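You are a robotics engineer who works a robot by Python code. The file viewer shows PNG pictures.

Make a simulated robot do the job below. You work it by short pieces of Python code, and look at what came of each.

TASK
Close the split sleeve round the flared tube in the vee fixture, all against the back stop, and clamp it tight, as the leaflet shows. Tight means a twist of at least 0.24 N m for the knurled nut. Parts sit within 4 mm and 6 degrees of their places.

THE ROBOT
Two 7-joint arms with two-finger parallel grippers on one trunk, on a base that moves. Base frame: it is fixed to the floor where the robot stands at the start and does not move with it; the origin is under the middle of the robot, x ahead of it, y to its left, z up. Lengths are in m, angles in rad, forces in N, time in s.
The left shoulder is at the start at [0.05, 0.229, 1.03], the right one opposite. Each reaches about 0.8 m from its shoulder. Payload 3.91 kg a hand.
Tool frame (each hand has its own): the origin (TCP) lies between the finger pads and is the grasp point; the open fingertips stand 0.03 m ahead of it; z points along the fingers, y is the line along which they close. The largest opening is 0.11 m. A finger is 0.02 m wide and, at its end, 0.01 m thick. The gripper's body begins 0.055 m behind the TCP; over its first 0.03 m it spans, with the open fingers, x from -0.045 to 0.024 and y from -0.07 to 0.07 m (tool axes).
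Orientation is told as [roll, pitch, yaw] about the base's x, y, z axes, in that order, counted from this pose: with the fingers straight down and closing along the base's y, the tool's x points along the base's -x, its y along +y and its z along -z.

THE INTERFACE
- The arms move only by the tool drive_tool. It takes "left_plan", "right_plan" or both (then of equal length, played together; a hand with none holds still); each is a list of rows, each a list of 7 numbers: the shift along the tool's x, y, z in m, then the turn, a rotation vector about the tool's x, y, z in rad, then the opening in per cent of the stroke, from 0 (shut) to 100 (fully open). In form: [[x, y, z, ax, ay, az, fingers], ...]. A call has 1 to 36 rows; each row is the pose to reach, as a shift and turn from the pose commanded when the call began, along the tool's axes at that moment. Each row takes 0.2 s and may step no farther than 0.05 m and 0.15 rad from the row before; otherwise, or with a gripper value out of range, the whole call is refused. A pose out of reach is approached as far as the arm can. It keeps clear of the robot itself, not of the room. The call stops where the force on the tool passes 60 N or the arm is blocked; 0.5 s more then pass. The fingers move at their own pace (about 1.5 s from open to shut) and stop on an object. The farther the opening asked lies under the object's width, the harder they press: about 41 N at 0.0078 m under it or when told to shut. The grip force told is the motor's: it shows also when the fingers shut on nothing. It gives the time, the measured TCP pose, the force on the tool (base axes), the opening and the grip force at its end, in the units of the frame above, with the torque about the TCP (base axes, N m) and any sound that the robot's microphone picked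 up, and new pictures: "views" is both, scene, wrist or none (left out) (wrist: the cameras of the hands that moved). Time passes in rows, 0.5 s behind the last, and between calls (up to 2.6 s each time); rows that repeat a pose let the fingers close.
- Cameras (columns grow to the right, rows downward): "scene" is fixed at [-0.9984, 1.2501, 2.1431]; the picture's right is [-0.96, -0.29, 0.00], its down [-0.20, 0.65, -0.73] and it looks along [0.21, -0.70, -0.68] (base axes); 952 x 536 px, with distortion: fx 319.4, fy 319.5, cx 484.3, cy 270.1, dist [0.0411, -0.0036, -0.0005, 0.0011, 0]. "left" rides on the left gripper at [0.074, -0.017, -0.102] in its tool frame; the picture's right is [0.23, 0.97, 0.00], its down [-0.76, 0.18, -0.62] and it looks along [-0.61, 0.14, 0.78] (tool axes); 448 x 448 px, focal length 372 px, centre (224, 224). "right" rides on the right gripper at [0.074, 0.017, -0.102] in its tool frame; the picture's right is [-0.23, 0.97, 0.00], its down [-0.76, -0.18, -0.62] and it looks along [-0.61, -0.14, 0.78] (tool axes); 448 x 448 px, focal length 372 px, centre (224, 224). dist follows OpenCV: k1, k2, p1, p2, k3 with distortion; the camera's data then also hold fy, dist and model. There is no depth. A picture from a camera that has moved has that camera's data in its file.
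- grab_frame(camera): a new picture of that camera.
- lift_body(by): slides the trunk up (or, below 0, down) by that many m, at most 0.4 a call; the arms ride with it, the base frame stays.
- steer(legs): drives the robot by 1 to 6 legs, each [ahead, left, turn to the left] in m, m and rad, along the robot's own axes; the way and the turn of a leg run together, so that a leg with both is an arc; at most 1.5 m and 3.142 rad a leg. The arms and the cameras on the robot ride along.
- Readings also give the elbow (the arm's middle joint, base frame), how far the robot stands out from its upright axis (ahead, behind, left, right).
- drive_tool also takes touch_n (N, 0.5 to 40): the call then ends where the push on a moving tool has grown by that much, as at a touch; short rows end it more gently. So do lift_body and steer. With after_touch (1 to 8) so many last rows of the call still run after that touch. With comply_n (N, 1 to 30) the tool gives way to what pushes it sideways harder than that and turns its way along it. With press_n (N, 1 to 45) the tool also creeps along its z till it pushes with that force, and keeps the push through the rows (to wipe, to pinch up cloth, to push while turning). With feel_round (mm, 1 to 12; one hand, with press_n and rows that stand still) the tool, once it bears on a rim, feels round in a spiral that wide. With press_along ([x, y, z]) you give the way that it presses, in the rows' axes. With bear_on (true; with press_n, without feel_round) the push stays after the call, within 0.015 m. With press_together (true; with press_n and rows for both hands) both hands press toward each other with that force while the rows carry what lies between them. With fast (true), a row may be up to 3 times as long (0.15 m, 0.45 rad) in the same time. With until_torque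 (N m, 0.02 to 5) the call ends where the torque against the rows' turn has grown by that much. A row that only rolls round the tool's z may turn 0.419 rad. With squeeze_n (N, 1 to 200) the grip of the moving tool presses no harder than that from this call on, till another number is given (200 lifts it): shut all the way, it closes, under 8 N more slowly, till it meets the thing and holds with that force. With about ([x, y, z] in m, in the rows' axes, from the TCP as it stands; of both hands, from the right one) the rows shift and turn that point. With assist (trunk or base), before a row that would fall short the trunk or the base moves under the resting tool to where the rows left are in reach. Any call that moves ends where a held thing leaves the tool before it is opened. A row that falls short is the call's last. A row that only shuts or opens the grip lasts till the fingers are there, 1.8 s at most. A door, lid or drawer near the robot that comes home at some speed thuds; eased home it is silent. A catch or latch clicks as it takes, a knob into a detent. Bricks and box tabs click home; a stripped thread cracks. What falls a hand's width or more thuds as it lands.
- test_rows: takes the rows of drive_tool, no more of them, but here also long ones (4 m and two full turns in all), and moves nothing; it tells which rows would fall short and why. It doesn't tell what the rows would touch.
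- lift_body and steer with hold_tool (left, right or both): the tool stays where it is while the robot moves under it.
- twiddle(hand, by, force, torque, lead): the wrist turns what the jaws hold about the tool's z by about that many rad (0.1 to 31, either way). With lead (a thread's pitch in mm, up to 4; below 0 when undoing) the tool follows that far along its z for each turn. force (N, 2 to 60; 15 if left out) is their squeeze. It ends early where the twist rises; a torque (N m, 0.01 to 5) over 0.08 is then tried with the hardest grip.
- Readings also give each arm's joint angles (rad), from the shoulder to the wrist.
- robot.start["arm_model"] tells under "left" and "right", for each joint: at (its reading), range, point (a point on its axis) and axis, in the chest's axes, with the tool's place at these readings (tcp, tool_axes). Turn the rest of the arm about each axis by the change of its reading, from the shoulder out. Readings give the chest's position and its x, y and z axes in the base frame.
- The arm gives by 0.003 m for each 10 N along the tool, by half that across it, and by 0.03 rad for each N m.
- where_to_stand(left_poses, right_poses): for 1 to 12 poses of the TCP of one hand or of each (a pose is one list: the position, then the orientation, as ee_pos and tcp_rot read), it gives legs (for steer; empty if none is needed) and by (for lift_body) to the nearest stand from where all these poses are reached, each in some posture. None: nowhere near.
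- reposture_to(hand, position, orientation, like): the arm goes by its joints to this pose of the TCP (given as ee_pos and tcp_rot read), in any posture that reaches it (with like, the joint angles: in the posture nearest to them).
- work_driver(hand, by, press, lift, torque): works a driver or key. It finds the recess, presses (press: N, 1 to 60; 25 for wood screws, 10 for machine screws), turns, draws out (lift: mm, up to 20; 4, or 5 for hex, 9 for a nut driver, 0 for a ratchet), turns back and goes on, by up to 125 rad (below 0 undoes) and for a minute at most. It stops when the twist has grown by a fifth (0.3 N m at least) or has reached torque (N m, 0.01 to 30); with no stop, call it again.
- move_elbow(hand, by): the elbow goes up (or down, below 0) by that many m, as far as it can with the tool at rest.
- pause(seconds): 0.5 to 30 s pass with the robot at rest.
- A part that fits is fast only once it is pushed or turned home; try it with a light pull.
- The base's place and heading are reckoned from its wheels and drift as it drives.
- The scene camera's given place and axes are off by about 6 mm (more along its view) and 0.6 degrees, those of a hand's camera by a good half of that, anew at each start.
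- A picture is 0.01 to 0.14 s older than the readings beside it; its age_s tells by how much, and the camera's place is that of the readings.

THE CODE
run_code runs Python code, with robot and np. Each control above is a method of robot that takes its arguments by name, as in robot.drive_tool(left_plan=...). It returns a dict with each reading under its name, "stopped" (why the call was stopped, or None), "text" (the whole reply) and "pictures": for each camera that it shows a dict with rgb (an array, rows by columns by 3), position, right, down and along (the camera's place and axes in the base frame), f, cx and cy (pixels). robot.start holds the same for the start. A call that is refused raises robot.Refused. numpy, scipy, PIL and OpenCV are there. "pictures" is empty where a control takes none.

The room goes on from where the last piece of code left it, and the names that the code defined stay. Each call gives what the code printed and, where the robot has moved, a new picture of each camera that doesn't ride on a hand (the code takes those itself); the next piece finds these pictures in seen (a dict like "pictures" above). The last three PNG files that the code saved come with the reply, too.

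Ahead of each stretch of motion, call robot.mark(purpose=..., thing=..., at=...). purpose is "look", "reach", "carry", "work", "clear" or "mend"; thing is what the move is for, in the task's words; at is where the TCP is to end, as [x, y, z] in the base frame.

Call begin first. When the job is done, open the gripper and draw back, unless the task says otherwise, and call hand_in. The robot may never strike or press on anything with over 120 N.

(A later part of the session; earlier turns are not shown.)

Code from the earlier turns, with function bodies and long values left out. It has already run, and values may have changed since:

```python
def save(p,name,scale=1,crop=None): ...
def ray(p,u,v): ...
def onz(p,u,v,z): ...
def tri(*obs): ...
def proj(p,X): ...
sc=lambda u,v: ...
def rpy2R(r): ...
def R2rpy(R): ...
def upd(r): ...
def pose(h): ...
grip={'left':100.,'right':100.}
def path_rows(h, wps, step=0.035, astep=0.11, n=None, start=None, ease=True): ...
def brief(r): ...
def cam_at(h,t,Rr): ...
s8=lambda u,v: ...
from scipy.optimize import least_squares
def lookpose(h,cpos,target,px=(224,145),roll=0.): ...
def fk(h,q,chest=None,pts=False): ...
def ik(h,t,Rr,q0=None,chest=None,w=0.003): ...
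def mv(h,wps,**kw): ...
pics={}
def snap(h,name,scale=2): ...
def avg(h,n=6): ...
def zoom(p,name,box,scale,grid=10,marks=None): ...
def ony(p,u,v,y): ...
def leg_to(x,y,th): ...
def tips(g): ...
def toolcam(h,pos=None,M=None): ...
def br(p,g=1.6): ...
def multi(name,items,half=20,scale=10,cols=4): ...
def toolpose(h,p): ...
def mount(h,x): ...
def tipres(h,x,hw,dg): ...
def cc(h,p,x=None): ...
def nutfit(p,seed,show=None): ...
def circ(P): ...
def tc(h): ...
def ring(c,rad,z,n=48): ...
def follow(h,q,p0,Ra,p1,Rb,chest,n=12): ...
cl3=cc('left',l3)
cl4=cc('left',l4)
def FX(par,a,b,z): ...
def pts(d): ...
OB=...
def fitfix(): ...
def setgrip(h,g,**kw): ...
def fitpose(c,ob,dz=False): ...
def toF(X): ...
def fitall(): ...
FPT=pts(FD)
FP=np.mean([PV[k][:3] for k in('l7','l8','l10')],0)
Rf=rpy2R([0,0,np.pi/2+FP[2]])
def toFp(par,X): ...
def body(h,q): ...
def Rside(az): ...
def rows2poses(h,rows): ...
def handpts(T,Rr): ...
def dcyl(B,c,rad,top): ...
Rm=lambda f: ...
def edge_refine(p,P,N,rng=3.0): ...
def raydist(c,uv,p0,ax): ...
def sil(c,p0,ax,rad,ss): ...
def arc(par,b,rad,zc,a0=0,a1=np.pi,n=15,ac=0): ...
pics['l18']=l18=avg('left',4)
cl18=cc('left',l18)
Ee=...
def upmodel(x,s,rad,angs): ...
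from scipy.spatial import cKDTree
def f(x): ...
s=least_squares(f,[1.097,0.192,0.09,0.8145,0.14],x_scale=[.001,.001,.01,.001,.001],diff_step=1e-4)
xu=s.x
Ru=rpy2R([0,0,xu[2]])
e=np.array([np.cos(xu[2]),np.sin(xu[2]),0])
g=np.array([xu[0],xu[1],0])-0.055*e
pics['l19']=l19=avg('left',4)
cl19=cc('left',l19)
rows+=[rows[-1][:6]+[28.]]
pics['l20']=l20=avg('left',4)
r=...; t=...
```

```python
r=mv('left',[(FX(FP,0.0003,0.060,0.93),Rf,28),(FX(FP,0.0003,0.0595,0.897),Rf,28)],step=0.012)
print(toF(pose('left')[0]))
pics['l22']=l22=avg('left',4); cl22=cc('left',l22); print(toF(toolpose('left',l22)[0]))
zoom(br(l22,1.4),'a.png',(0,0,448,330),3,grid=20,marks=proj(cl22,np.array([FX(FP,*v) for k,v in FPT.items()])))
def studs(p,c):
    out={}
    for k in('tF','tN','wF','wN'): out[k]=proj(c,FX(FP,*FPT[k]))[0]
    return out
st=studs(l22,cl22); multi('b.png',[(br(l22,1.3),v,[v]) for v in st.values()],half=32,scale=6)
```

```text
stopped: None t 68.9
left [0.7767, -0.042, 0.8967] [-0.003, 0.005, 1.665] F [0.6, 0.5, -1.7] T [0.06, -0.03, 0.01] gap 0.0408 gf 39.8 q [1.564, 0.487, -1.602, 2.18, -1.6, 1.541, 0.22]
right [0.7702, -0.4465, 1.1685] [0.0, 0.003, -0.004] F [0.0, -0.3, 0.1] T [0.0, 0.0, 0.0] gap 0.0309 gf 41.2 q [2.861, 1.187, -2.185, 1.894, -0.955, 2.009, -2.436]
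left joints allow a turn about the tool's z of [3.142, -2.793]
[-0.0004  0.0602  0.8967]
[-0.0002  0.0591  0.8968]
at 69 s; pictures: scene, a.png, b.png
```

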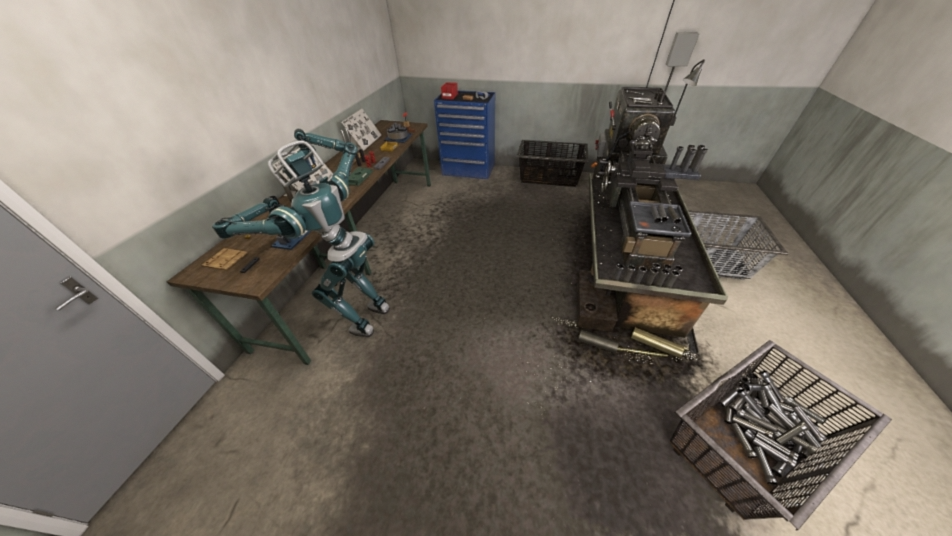

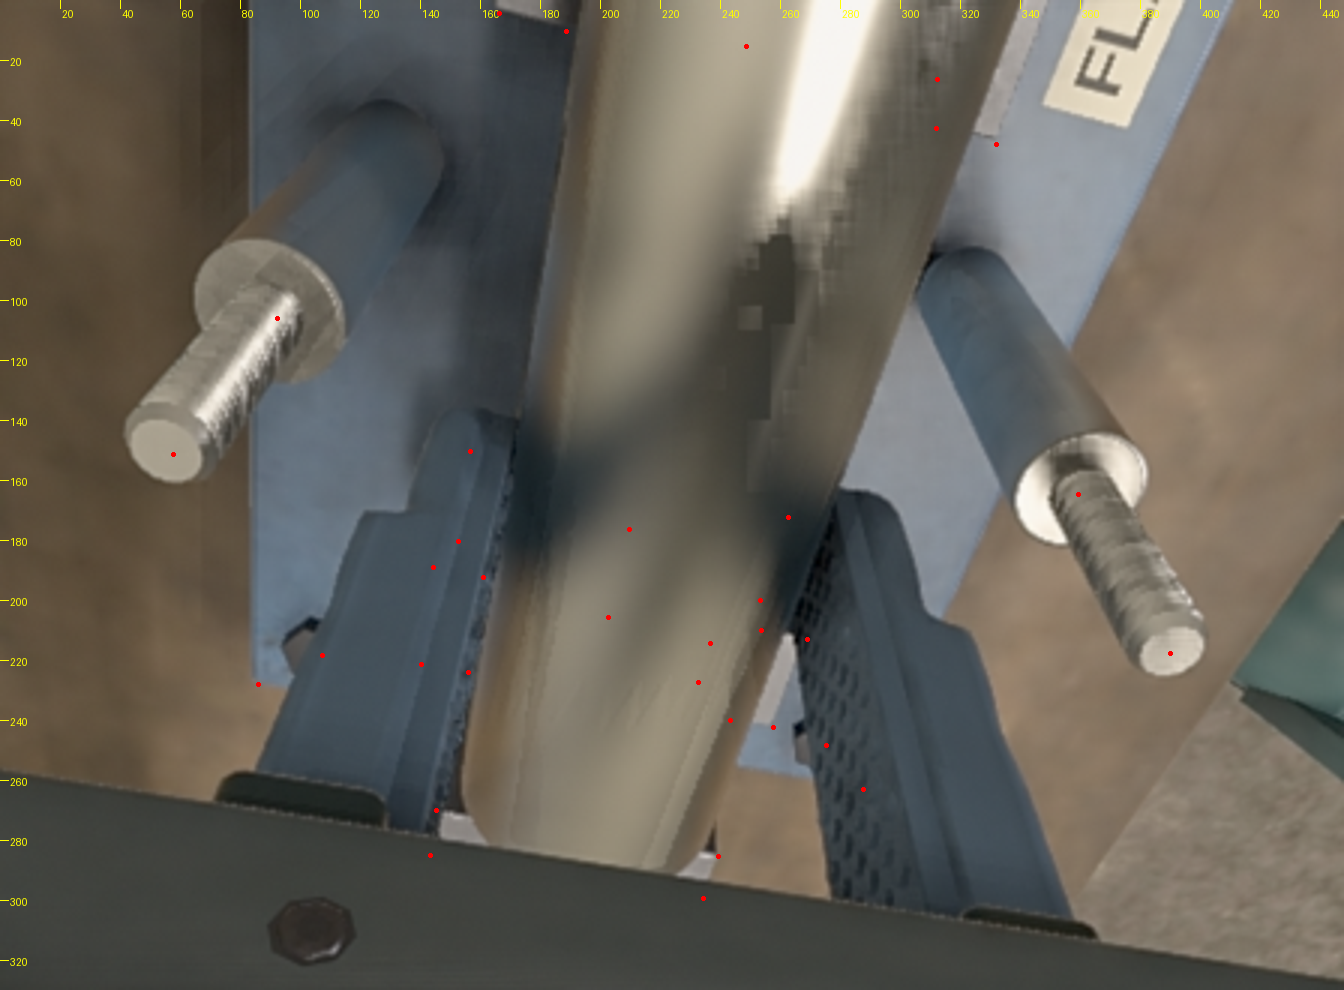

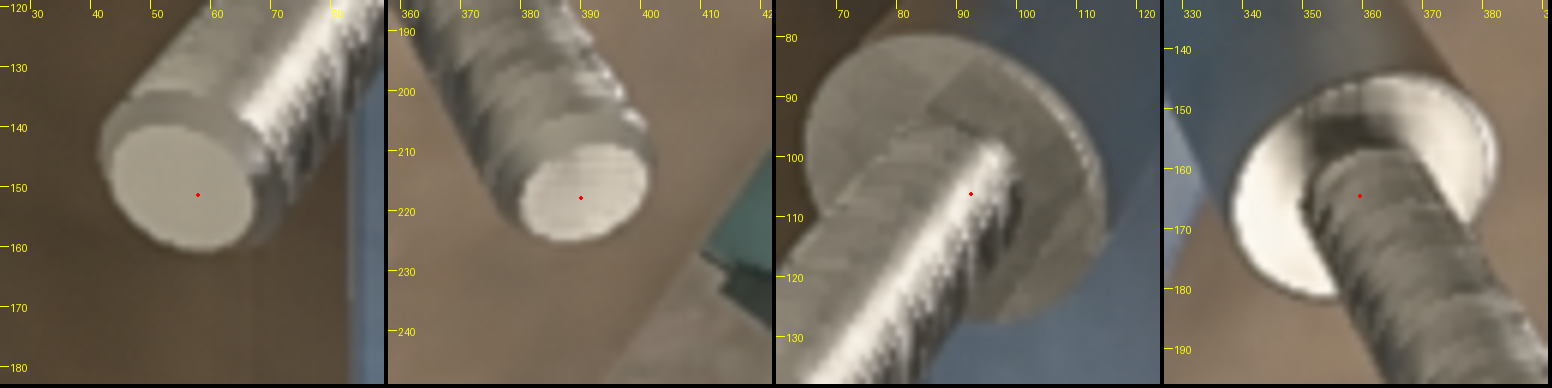

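```python
r=mv('left',[(FX(FP,0.0003,0.058,0.8945),Rf,28),(FX(FP,0.0003,0.050,0.8945),Rf,28)],step=0.0015,ease=False,touch_n=3)
f1=toF(pose('left')[0]); print(f1)
pics['l23']=l23=avg('left',2); f2=toF(toolpose('left',l23)[0]); print(f2)
if r['stopped']:
    t,Rr=pose('left')
    r=mv('left',[(t+[0,0,-0.012],Rf,28)],step=0.0012,ease=False,touch_n=5)
    print(toF(pose('left')[0]))
pics['l24']=l24=avg('left',4); cl24=cc('left',l24); print(toF(toolpose('left',l24)[0]))
zoom(br(l24,1.4),'a.png',(0,0,448,330),3,grid=20,marks=proj(cl24,np.array([FX(FP,*v) for k,v in FPT.items()])))
```

```text
stopped: stopped in row 6 (left hand): the force on the tool changed by as much as was asked; the commanded pose now lies on the row's line, as far along as the tool got t 70.6
left [0.7766, -0.0355, 0.8929] [-0.003, 0.002, 1.675] F [0.8, -0.7, -1.0] T [0.04, 0.02, 0.0] gap 0.0408 gf 39.5 q [1.559, 0.501, -1.609, 2.183, -1.611, 1.539, 0.22]
right [0.7702, -0.4466, 1.1684] [0.0, 0.003, -0.004] F [0.5, 0.3, -0.3] T [0.02, -0.03, -0.02] gap 0.0309 gf 41.0 q [2.861, 1.187, -2.185, 1.894, -0.955, 2.009, -2.436]
left joints allow a turn about the tool's z of [3.142, -2.793]
stopped in row 6 (left hand) the force on the tool changed by as much as was asked; the commanded pose now lies on the row's line, as far along as the tool got
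[0.0002 0.0537 0.8929]
[0.0006 0.0545 0.8939]
stopped: stopped in row 7 (left hand): the force on the tool changed by as much as was asked; the commanded pose now lies on the row's line, as far along as the tool got t 72.6
left [0.7776, -0.0361, 0.8895] [-0.001, -0.004, 1.671] F [-0.2, -0.2, -1.8] T [0.05, 0.0, 0.0] gap 0.0408 gf 40.5 q [1.55, 0.496, -1.618, 2.176, -1.618, 1.538, 0.215]
right [0.7702, -0.4466, 1.1685] [0.0, 0.003, -0.004] F [0.2, 0.6, -0.5] T [-0.04, 0.03, -0.01] gap 0.0309 gf 41.4 q [2.861, 1.187, -2.185, 1.894, -0.955, 2.009, -2.436]
left joints allow a turn about the tool's z of [3.142, -2.793]
stopped in row 7 (left hand) the force on the tool changed by as much as was asked; the commanded pose now lies on the row's line, as far along as the tool got
[0.0011 0.0544 0.8895]
[0.0002 0.0549 0.8893]
at 73 s; pictures: scene, a.png
```

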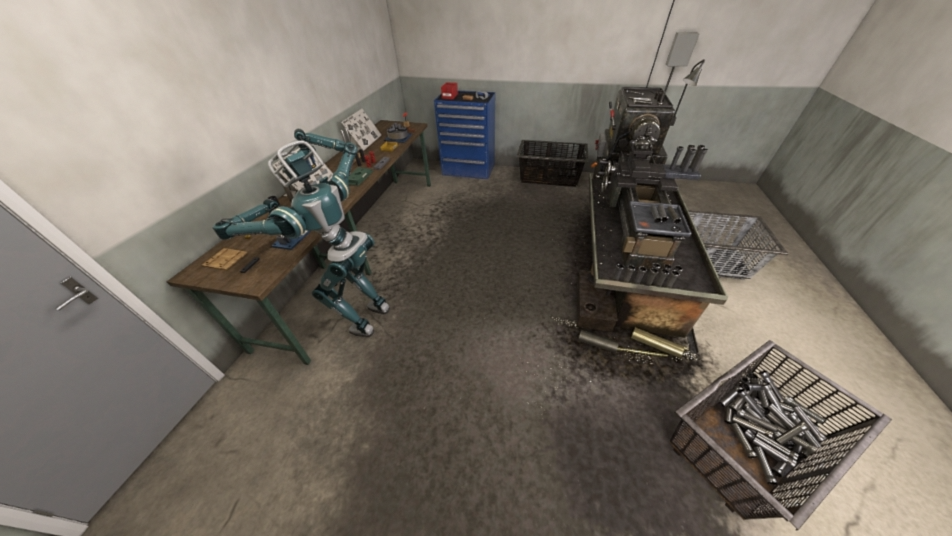

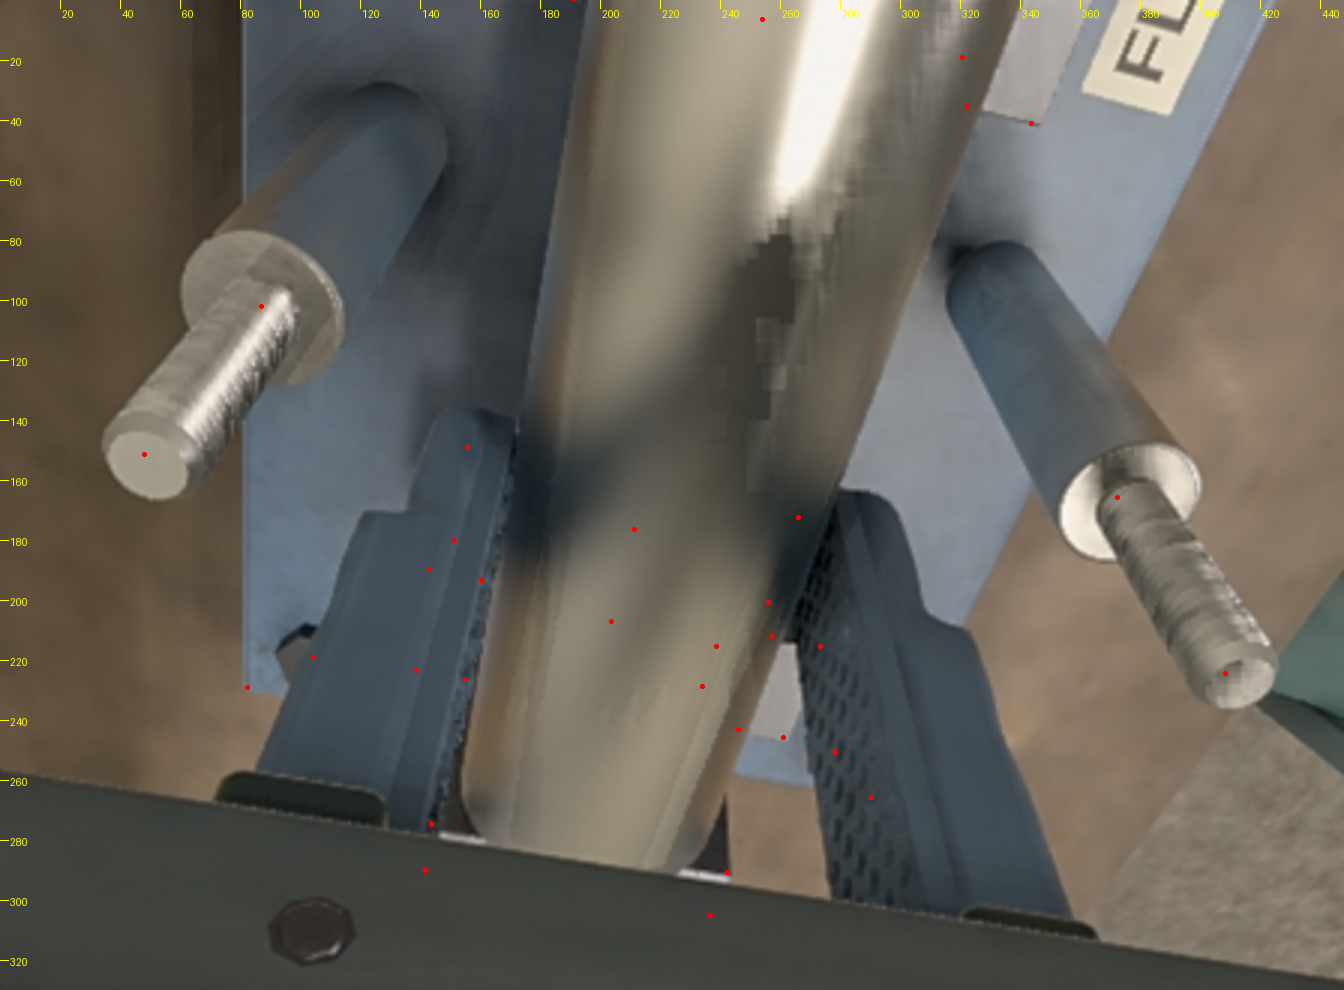

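```python
robot.mark(purpose='clear',thing='upper sleeve half',at=FX(FP,0,0.085,1.01).tolist())
rows=[[0,0,0,0,0,0,45.]]
grip['left']=45.
rows+=path_rows('left',[(FX(FP,0.0005,0.055,0.95),Rf,46),(FX(FP,0.0,0.095,1.02),Rf,70)],step=0.025)
r=upd(robot.drive_tool(left_plan=rows)); grip['left']=70.; brief(r)
pics['l25']=l25=avg('left',4); cl25=cc('left',l25)
zoom(br(l25,1.3),'a.png',(100,0,340,240),6,grid=10,marks=proj(cl25,np.array([FX(FP,*v) for k,v in FPT.items()])))
```

```text
stopped: None t 74.7
left [0.78, -0.0764, 1.0214] [-0.003, -0.002, 1.673] F [0.0, -0.1, -0.3] T [-0.01, 0.01, -0.01] gap 0.0767 gf 0.1 q [1.775, 0.347, -1.386, 2.011, -1.288, 1.717, 0.236]
right [0.7701, -0.4464, 1.1686] [0.0, 0.003, -0.004] F [-0.2, -0.8, -0.5] T [-0.03, 0.01, -0.01] gap 0.0309 gf 41.0 q [2.861, 1.187, -2.185, 1.894, -0.955, 2.009, -2.436]
left joints allow a turn about the tool's z of [3.316, -3.84]
at 75 s; pictures: scene, a.png
```

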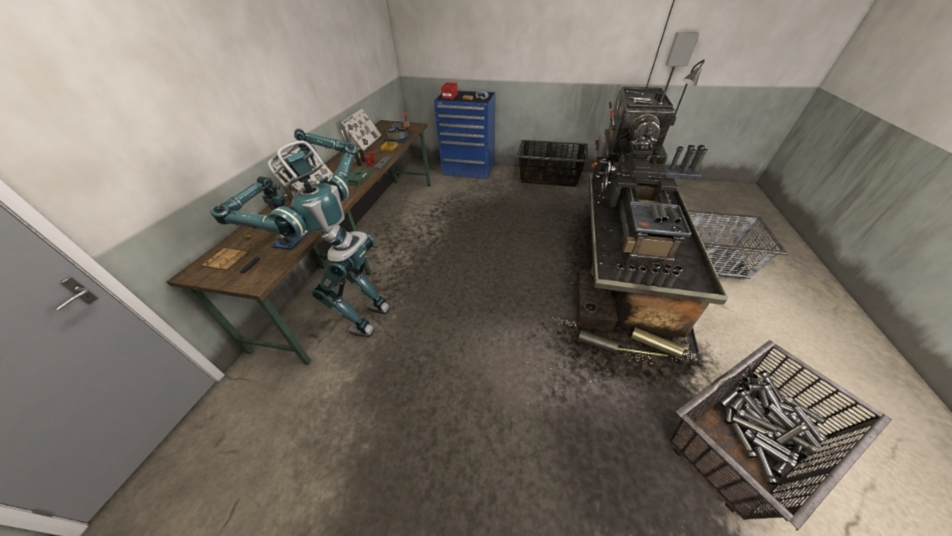

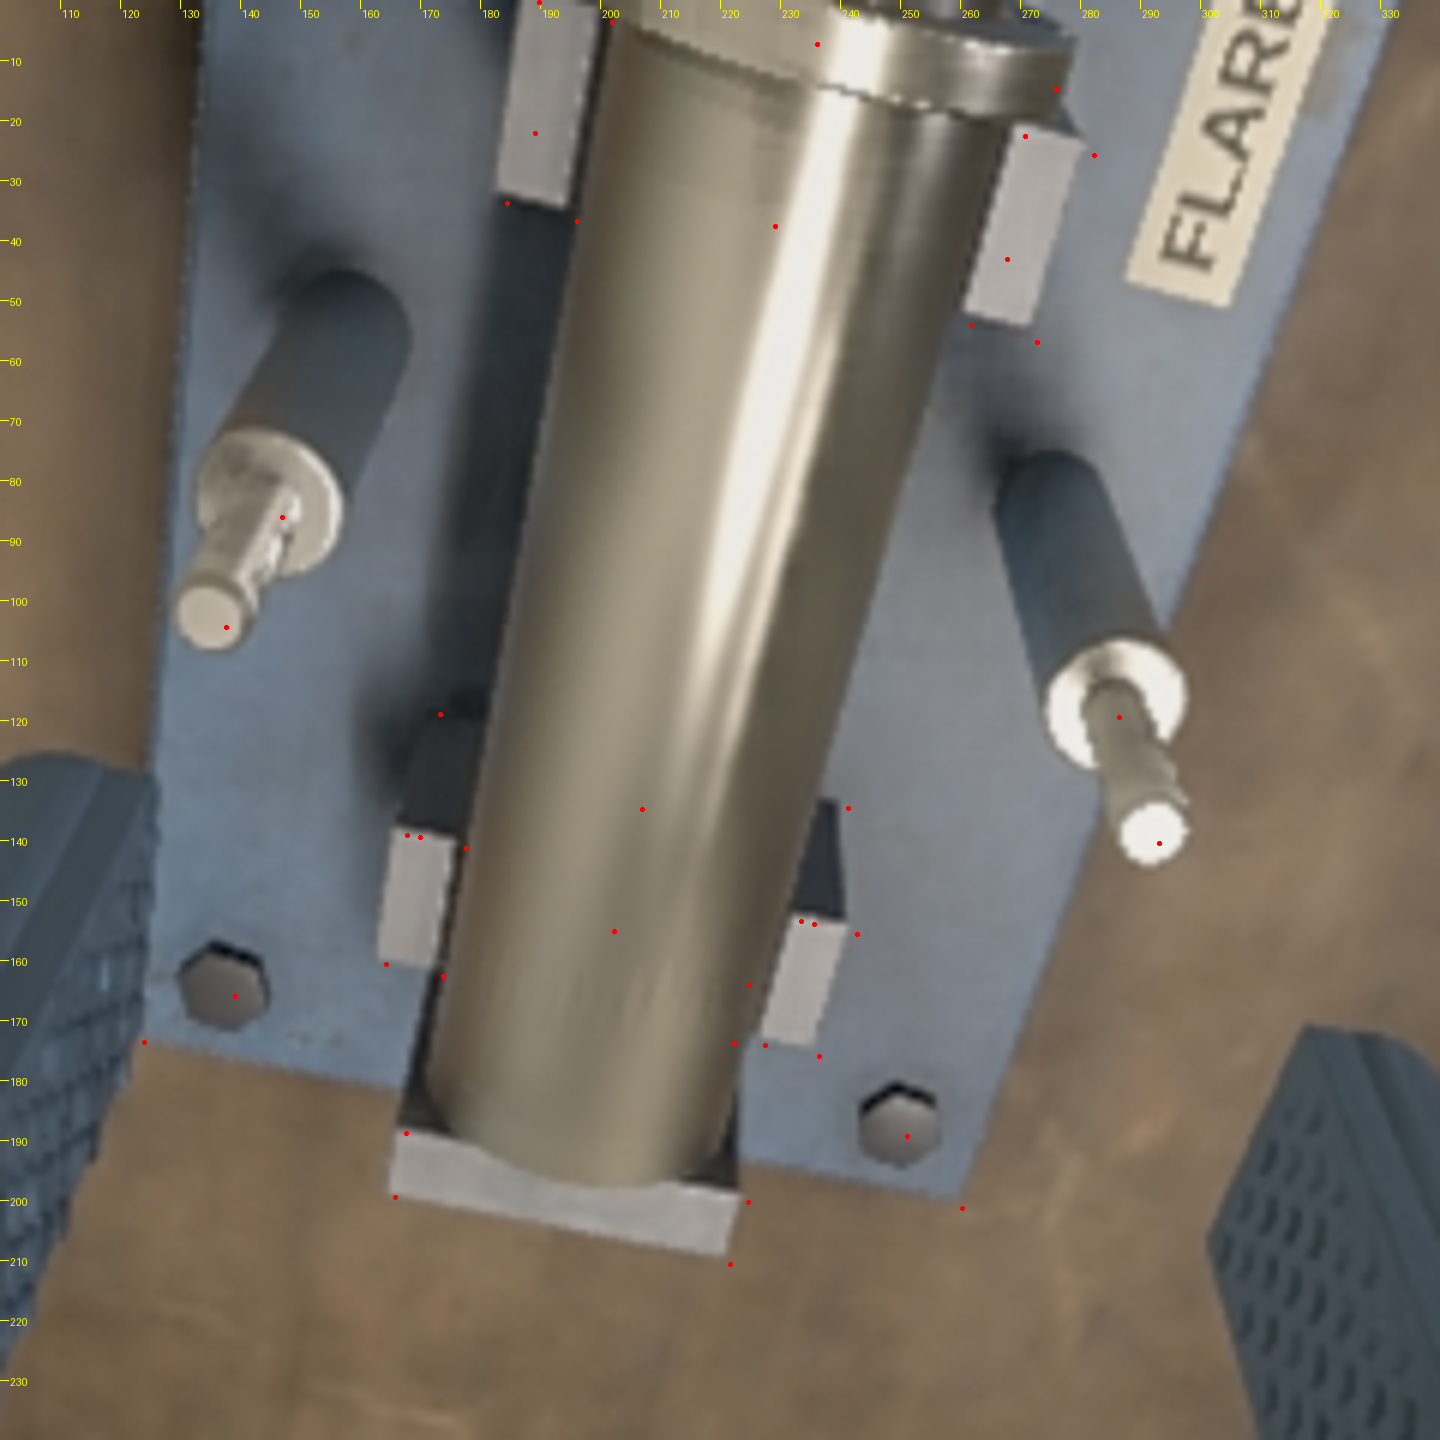

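```python
OB['l25']=dict(tF=(135,102.7),tN=(292.3,138.8),wF=(144.8,83.6),wN=(286,117.3),pNL=(259.8,200),bNL=(250,188),bFL=(137.2,165),sFi=(166,187.7),sFo=(164.5,198.6),sNi=(223.4,198.6),sNo=(220.7,209.2),v1rF=(165.5,137.6),v1lF=(162.7,159.3),v1rN=(241.2,153.6),v1lN=(235.4,174.3),v2lF=(182.6,31.7),v2rN=(280.7,23),v2lN=(271.6,54.2))
x25,res=fitpose(cl25,OB['l25'],True); print(x25,res.std())
m=np.r_[proj(cl25,arc(x25,0,0.0212,0.8585)),proj(cl25,arc(x25,0.004,0.0212,0.8585))]
zoom(br(l25,1.3),'b.png',(155,155,240,215),12,grid=5,marks=m)
robot.mark(purpose='reach',thing='clamp strap',at=[0.832,0.236,0.833])
Rs=rpy2R([0,0,1.707])
wps=[([0.82,0.13,0.99],rpy2R([0,0,1.69]),55),([0.834,0.226,0.915],Rs,45)]
print(robot.test_rows(left_plan=path_rows('left',wps))['text'])
r=mv('left',wps)
pics['l26']=l26=avg('left',4); cl26=cc('left',l26)
zoom(br(l26,1.6),'a.png',(130,0,330,260),5,grid=10)
```

```text
[0.7726 0.0166 0.102  0.0007] 0.31548772635151984
every row is in reach
stopped: None t 77.2
left [0.8332, 0.2254, 0.9129] [0.006, 0.01, 1.703] F [-0.3, 0.7, -0.5] T [0.01, -0.03, 0.0] gap 0.0493 gf 0.1 q [1.447, 1.306, -1.433, 2.098, -1.581, 1.599, -0.646]
right [0.77, -0.4466, 1.1685] [0.0, 0.003, -0.004] F [0.4, 0.5, -0.8] T [0.01, -0.01, 0.02] gap 0.0309 gf 41.0 q [2.857, 1.197, -2.19, 1.909, -0.963, 2.002, -2.433]
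left joints allow a turn about the tool's z of [2.269, -3.491]
at 77 s; pictures: scene, b.png, a.png
```

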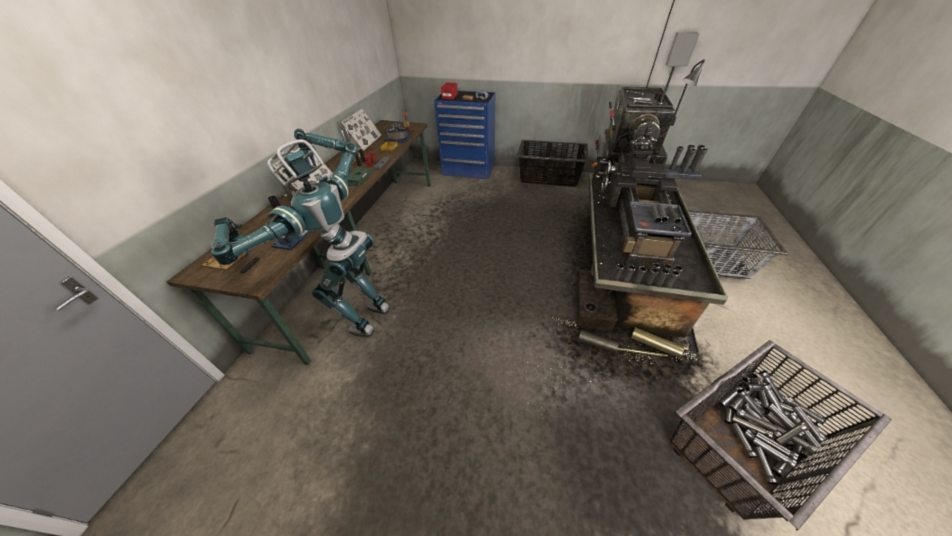

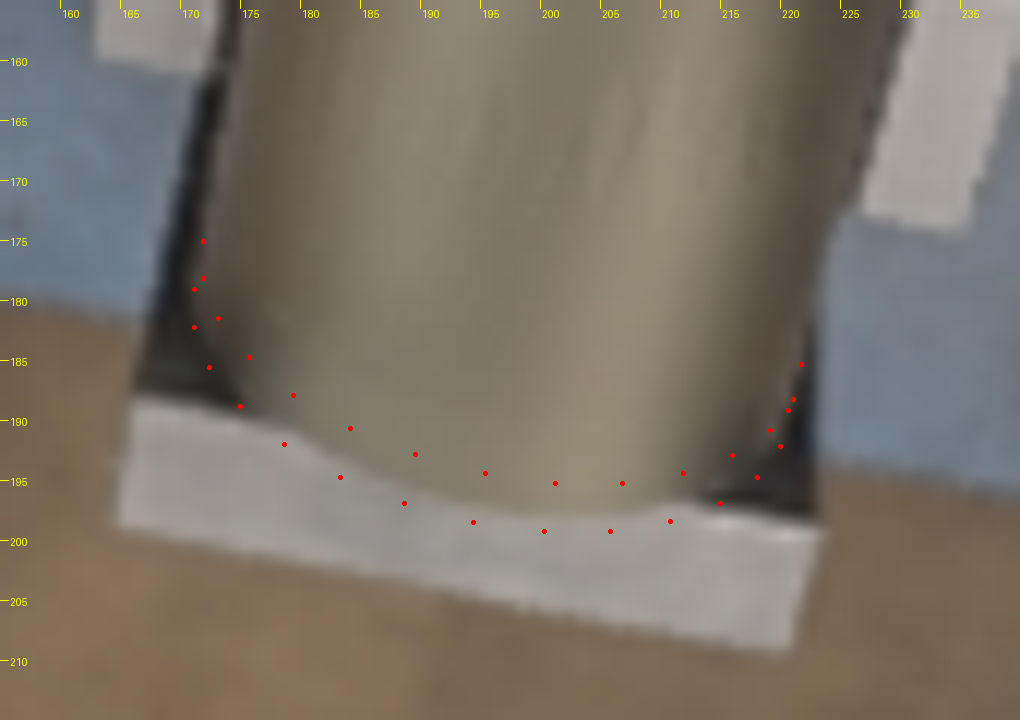

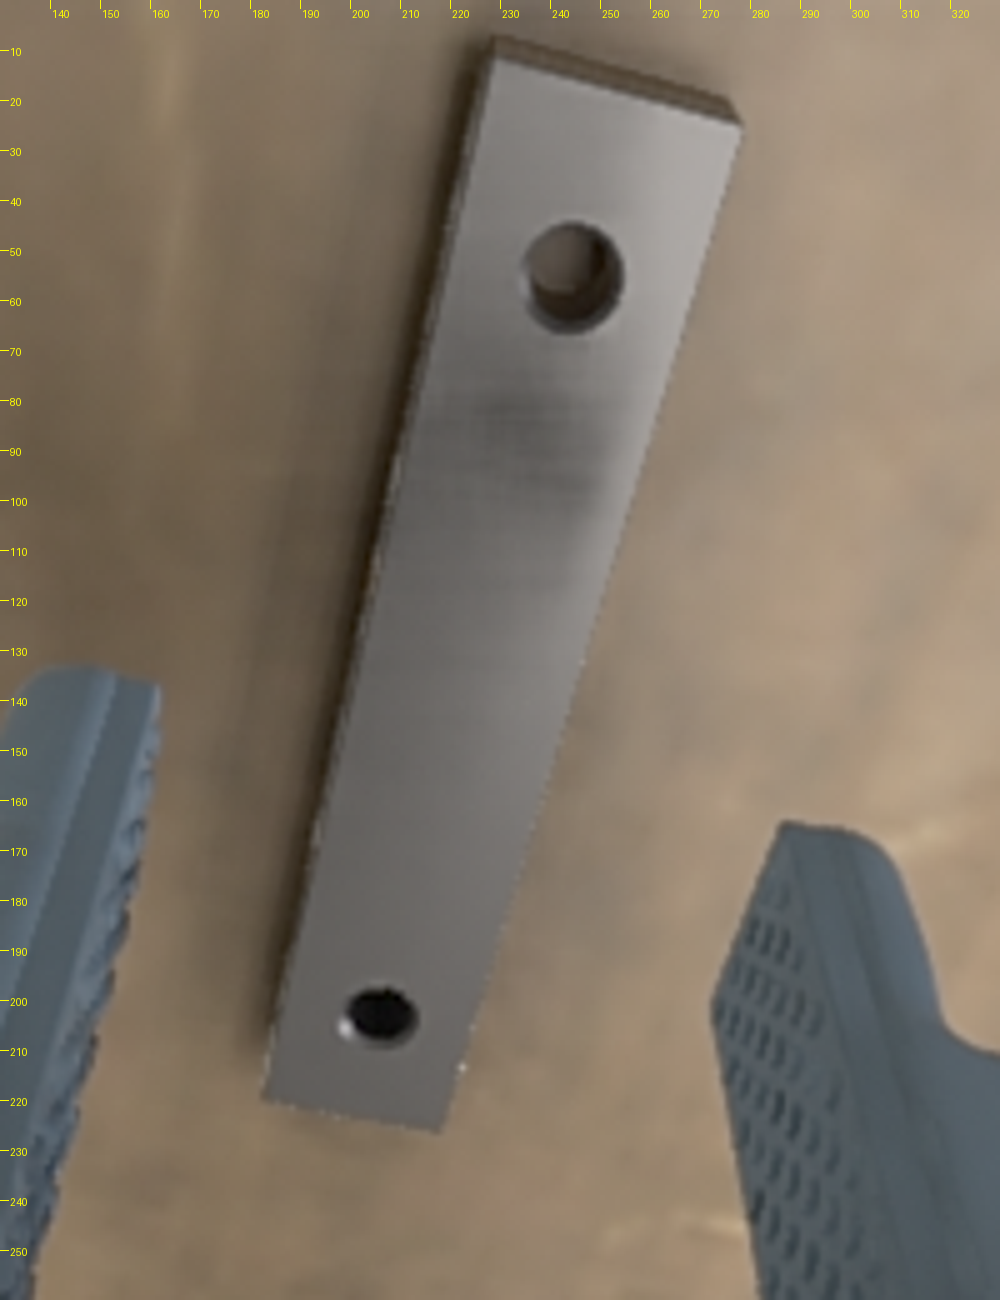

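```python
for z in(0.810,0.812,0.814):
    P=np.array([onz(cl26,u,v,z) for u,v in[(244.2,55.5),(205.7,203.3),(228.7,10.8),(278.7,25),(182.3,220),(218.3,226.7),(233.7,55),(255,56)]])
    d=P[1]-P[0]; print(z,(P[0]+P[1])/2,P[2:6].mean(0),np.linalg.norm(d),np.arctan2(d[1],d[0]),'w',np.linalg.norm(P[2]-P[3]),np.linalg.norm(P[4]-P[5]),'L',np.linalg.norm(P[2]-P[4]),'hole',np.linalg.norm(P[6]-P[7]))
P=np.array([onz(cl26,u,v,0.812) for u,v in[(244.2,55.5),(205.7,203.3)]]); d=P[1]-P[0]; SC=P.mean(0); Rs=rpy2R([0,0,np.arctan2(d[1],d[0])])
r=mv('left',[([SC[0],SC[1]-0.002,0.87],Rs,42),([SC[0],SC[1],0.8335],Rs,40)],step=0.015)
pics['l27']=l27=avg('left',4); cl27=cc('left',l27); print(toolpose('left',l27)[0])
zoom(br(l27,1.6),'a.png',(110,0,370,310),4,grid=10,marks=proj(cl27,P))
```

```text
0.81 [0.8252 0.2453 0.81  ] [0.8252 0.2452 0.81  ] 0.0974171313967975 1.6958228923196725 w 0.025947951032701817 0.026115900891745366 L 0.13340492078897684 hole 0.011238926828379984
0.812 [0.8255 0.2444 0.812 ] [0.8255 0.2444 0.812 ] 0.09648298023740177 1.6958228923196714 w 0.025699131259489617 0.02586547061580846 L 0.13212567596173483 hole 0.011131154649333399
0.814 [0.8259 0.2435 0.814 ] [0.8259 0.2435 0.814 ] 0.09554882907800619 1.6958228923196712 w 0.025450311486277303 0.02561504033987146 L 0.13084643113449296 hole 0.011023382470287014
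stopped: None t 78.9
left [0.8264, 0.2451, 0.8336] [-0.005, -0.012, 1.7] F [-1.0, 0.5, -0.2] T [0.0, -0.01, -0.02] gap 0.0436 gf 0.0 q [1.279, 1.337, -1.522, 2.075, -1.756, 1.405, -0.688]
right [0.7701, -0.4466, 1.1685] [0.0, 0.003, -0.004] F [0.4, 0.1, -0.8] T [0.0, 0.04, -0.01] gap 0.0309 gf 41.2 q [2.857, 1.197, -2.19, 1.909, -0.963, 2.002, -2.433]
left joints allow a turn about the tool's z of [2.269, -3.665]
[0.8266 0.2452 0.8341]
at 79 s; pictures: scene, a.png
```

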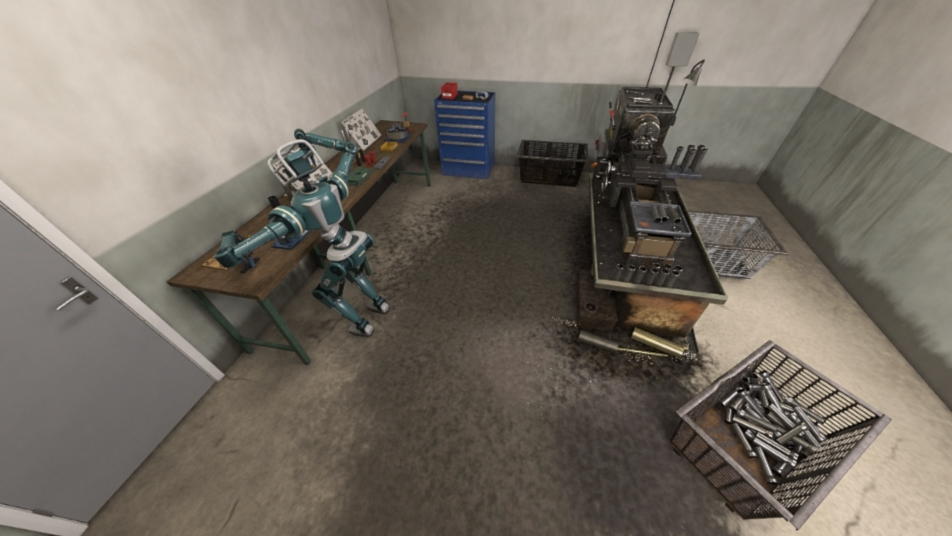

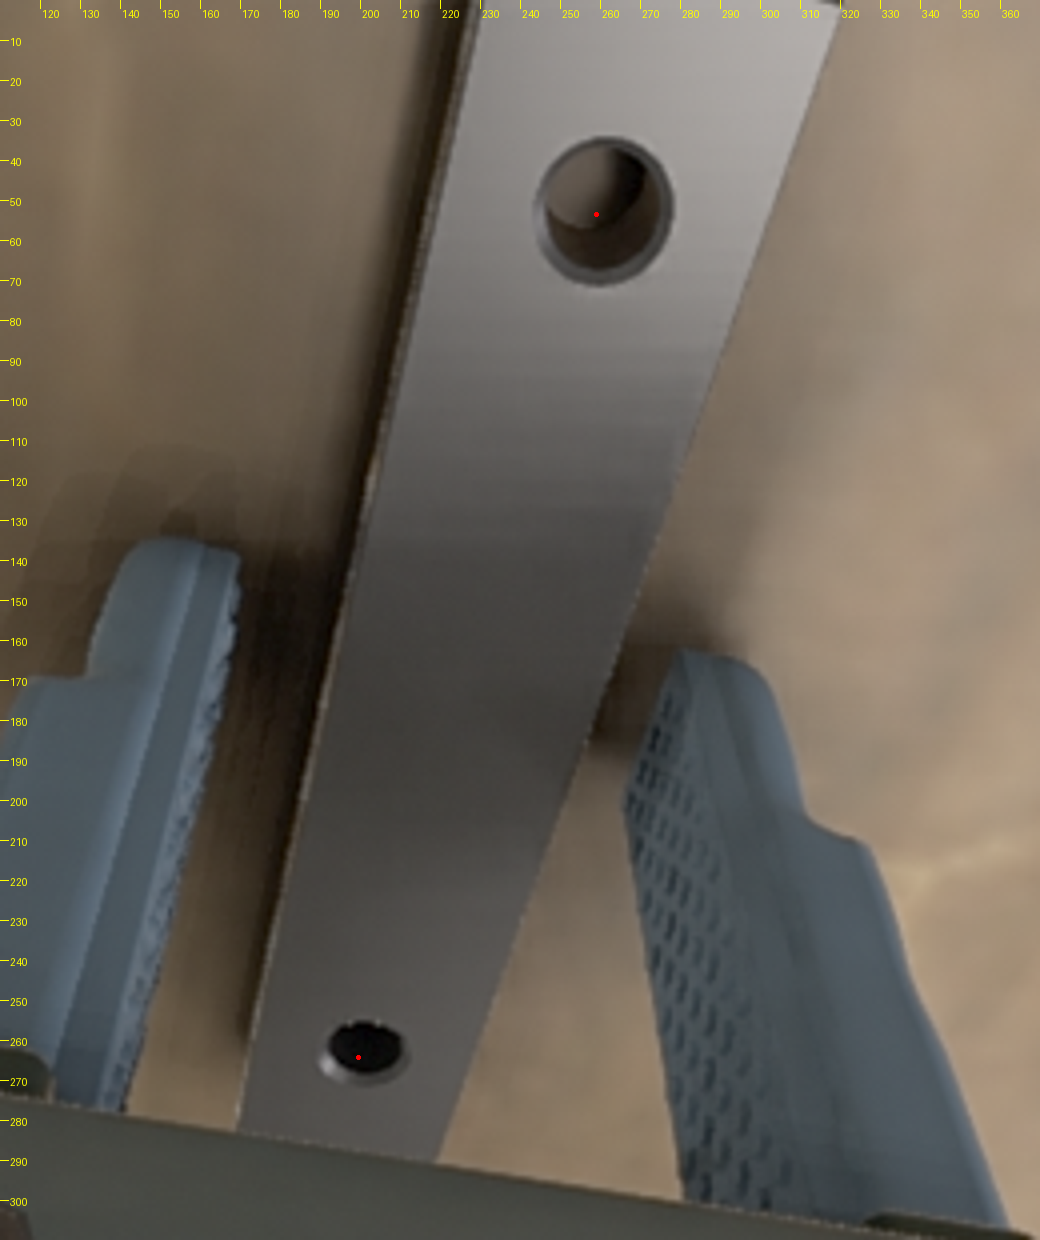

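```python
rows=[[0,0.0016,0.0007,0,0,0,34.],[0,0.0016,0.0007,0,0,0,14.]]
r=upd(robot.drive_tool(left_plan=rows)); grip['left']=14.; brief(r)
pics['l28']=l28=avg('left',4)
if 0.022<r['left_finger_gap']<0.028:
    robot.mark(purpose='carry',thing='clamp strap',at=FX(FP,0,0.081,0.914).tolist())
    t,Rr=pose('left'); RS=rpy2R([0,0,FP[2]])
    wps=[(t+[0,0,0.05],Rs,14),([0.81,0.15,0.985],rpy2R([0,0,1.15]),14),(FX(FP,0,0.07,1.0),rpy2R([0,0,0.25]),14),(FX(FP,0,0.081,0.975),RS,14)]
    tr=robot.test_rows(left_plan=path_rows('left',wps))['text']; print(tr)
    if 'every' in tr:
        r=mv('left',wps)
        pics['l29']=l29=avg('left',4); cl29=cc('left',l29)
        zoom(br(l29,1.3),'a.png',(0,0,448,330),3,grid=20,marks=proj(cl29,np.array([FX(FP,*v) for k,v in FPT.items()])))
```

```text
stopped: None t 79.6
left [0.826, 0.2447, 0.8328] [-0.003, -0.012, 1.7] F [-0.6, -1.1, 0.3] T [0.01, 0.01, -0.05] gap 0.0257 gf 40.4 q [1.278, 1.337, -1.522, 2.077, -1.758, 1.403, -0.684]
right [0.7701, -0.4466, 1.1685] [0.0, 0.003, -0.004] F [-0.5, 0.3, -1.9] T [0.01, 0.03, 0.0] gap 0.0309 gf 41.3 q [2.857, 1.197, -2.19, 1.909, -0.963, 2.002, -2.433]
left joints allow a turn about the tool's z of [2.269, -3.665]
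every row is in reach
stopped: None t 83.3
left [0.7773, -0.0618, 0.9772] [-0.002, 0.002, 0.096] F [0.4, 0.0, -3.5] T [-0.05, 0.01, 0.01] gap 0.0255 gf 40.5 q [1.606, 0.394, -1.367, 2.096, -1.431, 1.74, -1.325]
right [0.7702, -0.4465, 1.1685] [0.0, 0.003, -0.004] F [0.6, -0.1, -1.3] T [0.0, -0.01, -0.01] gap 0.0309 gf 41.2 q [2.861, 1.187, -2.187, 1.897, -0.955, 2.007, -2.436]
left joints allow a turn about the tool's z of [1.571, -4.363]
at 83 s; pictures: scene, a.png
```

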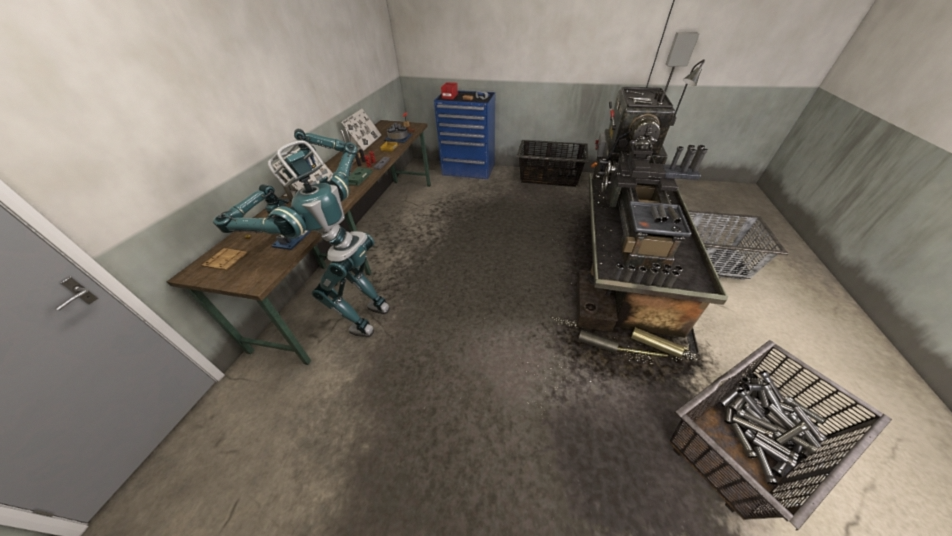

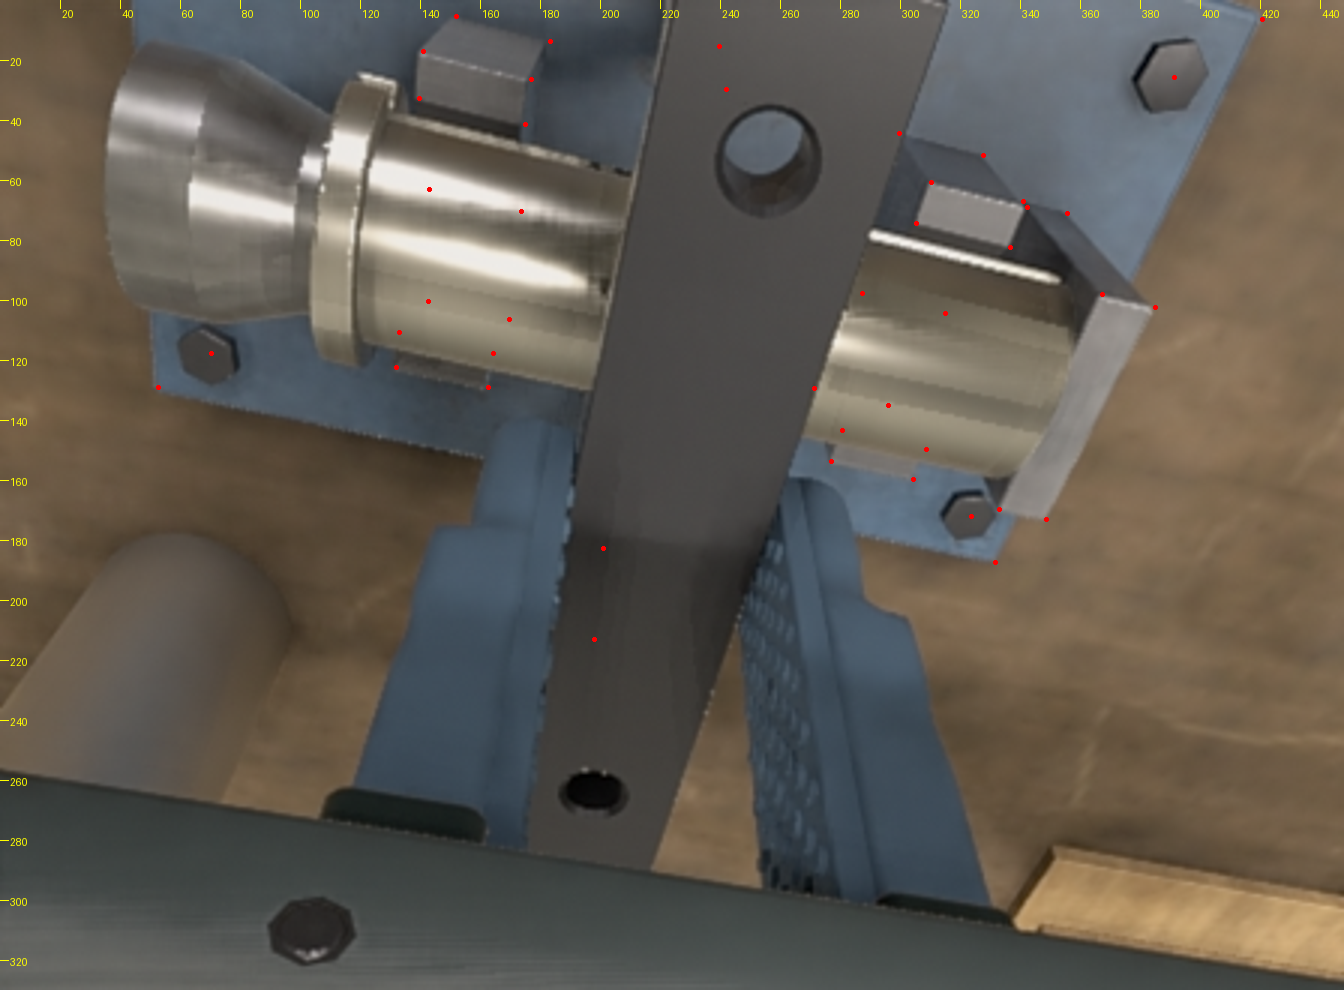

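```python
b29=br(l29,1.4)
zoom(b29,'b.png',(80,0,220,135),9,grid=10)
zoom(b29,'c.png',(270,0,430,195),7,grid=10)
multi('a.png',[(b29,(256,53)),(b29,(198,263)),(b29,(66,120))],half=24,scale=10,cols=3)
```

```text
at 83 s; pictures: b.png, c.png, a.png
```

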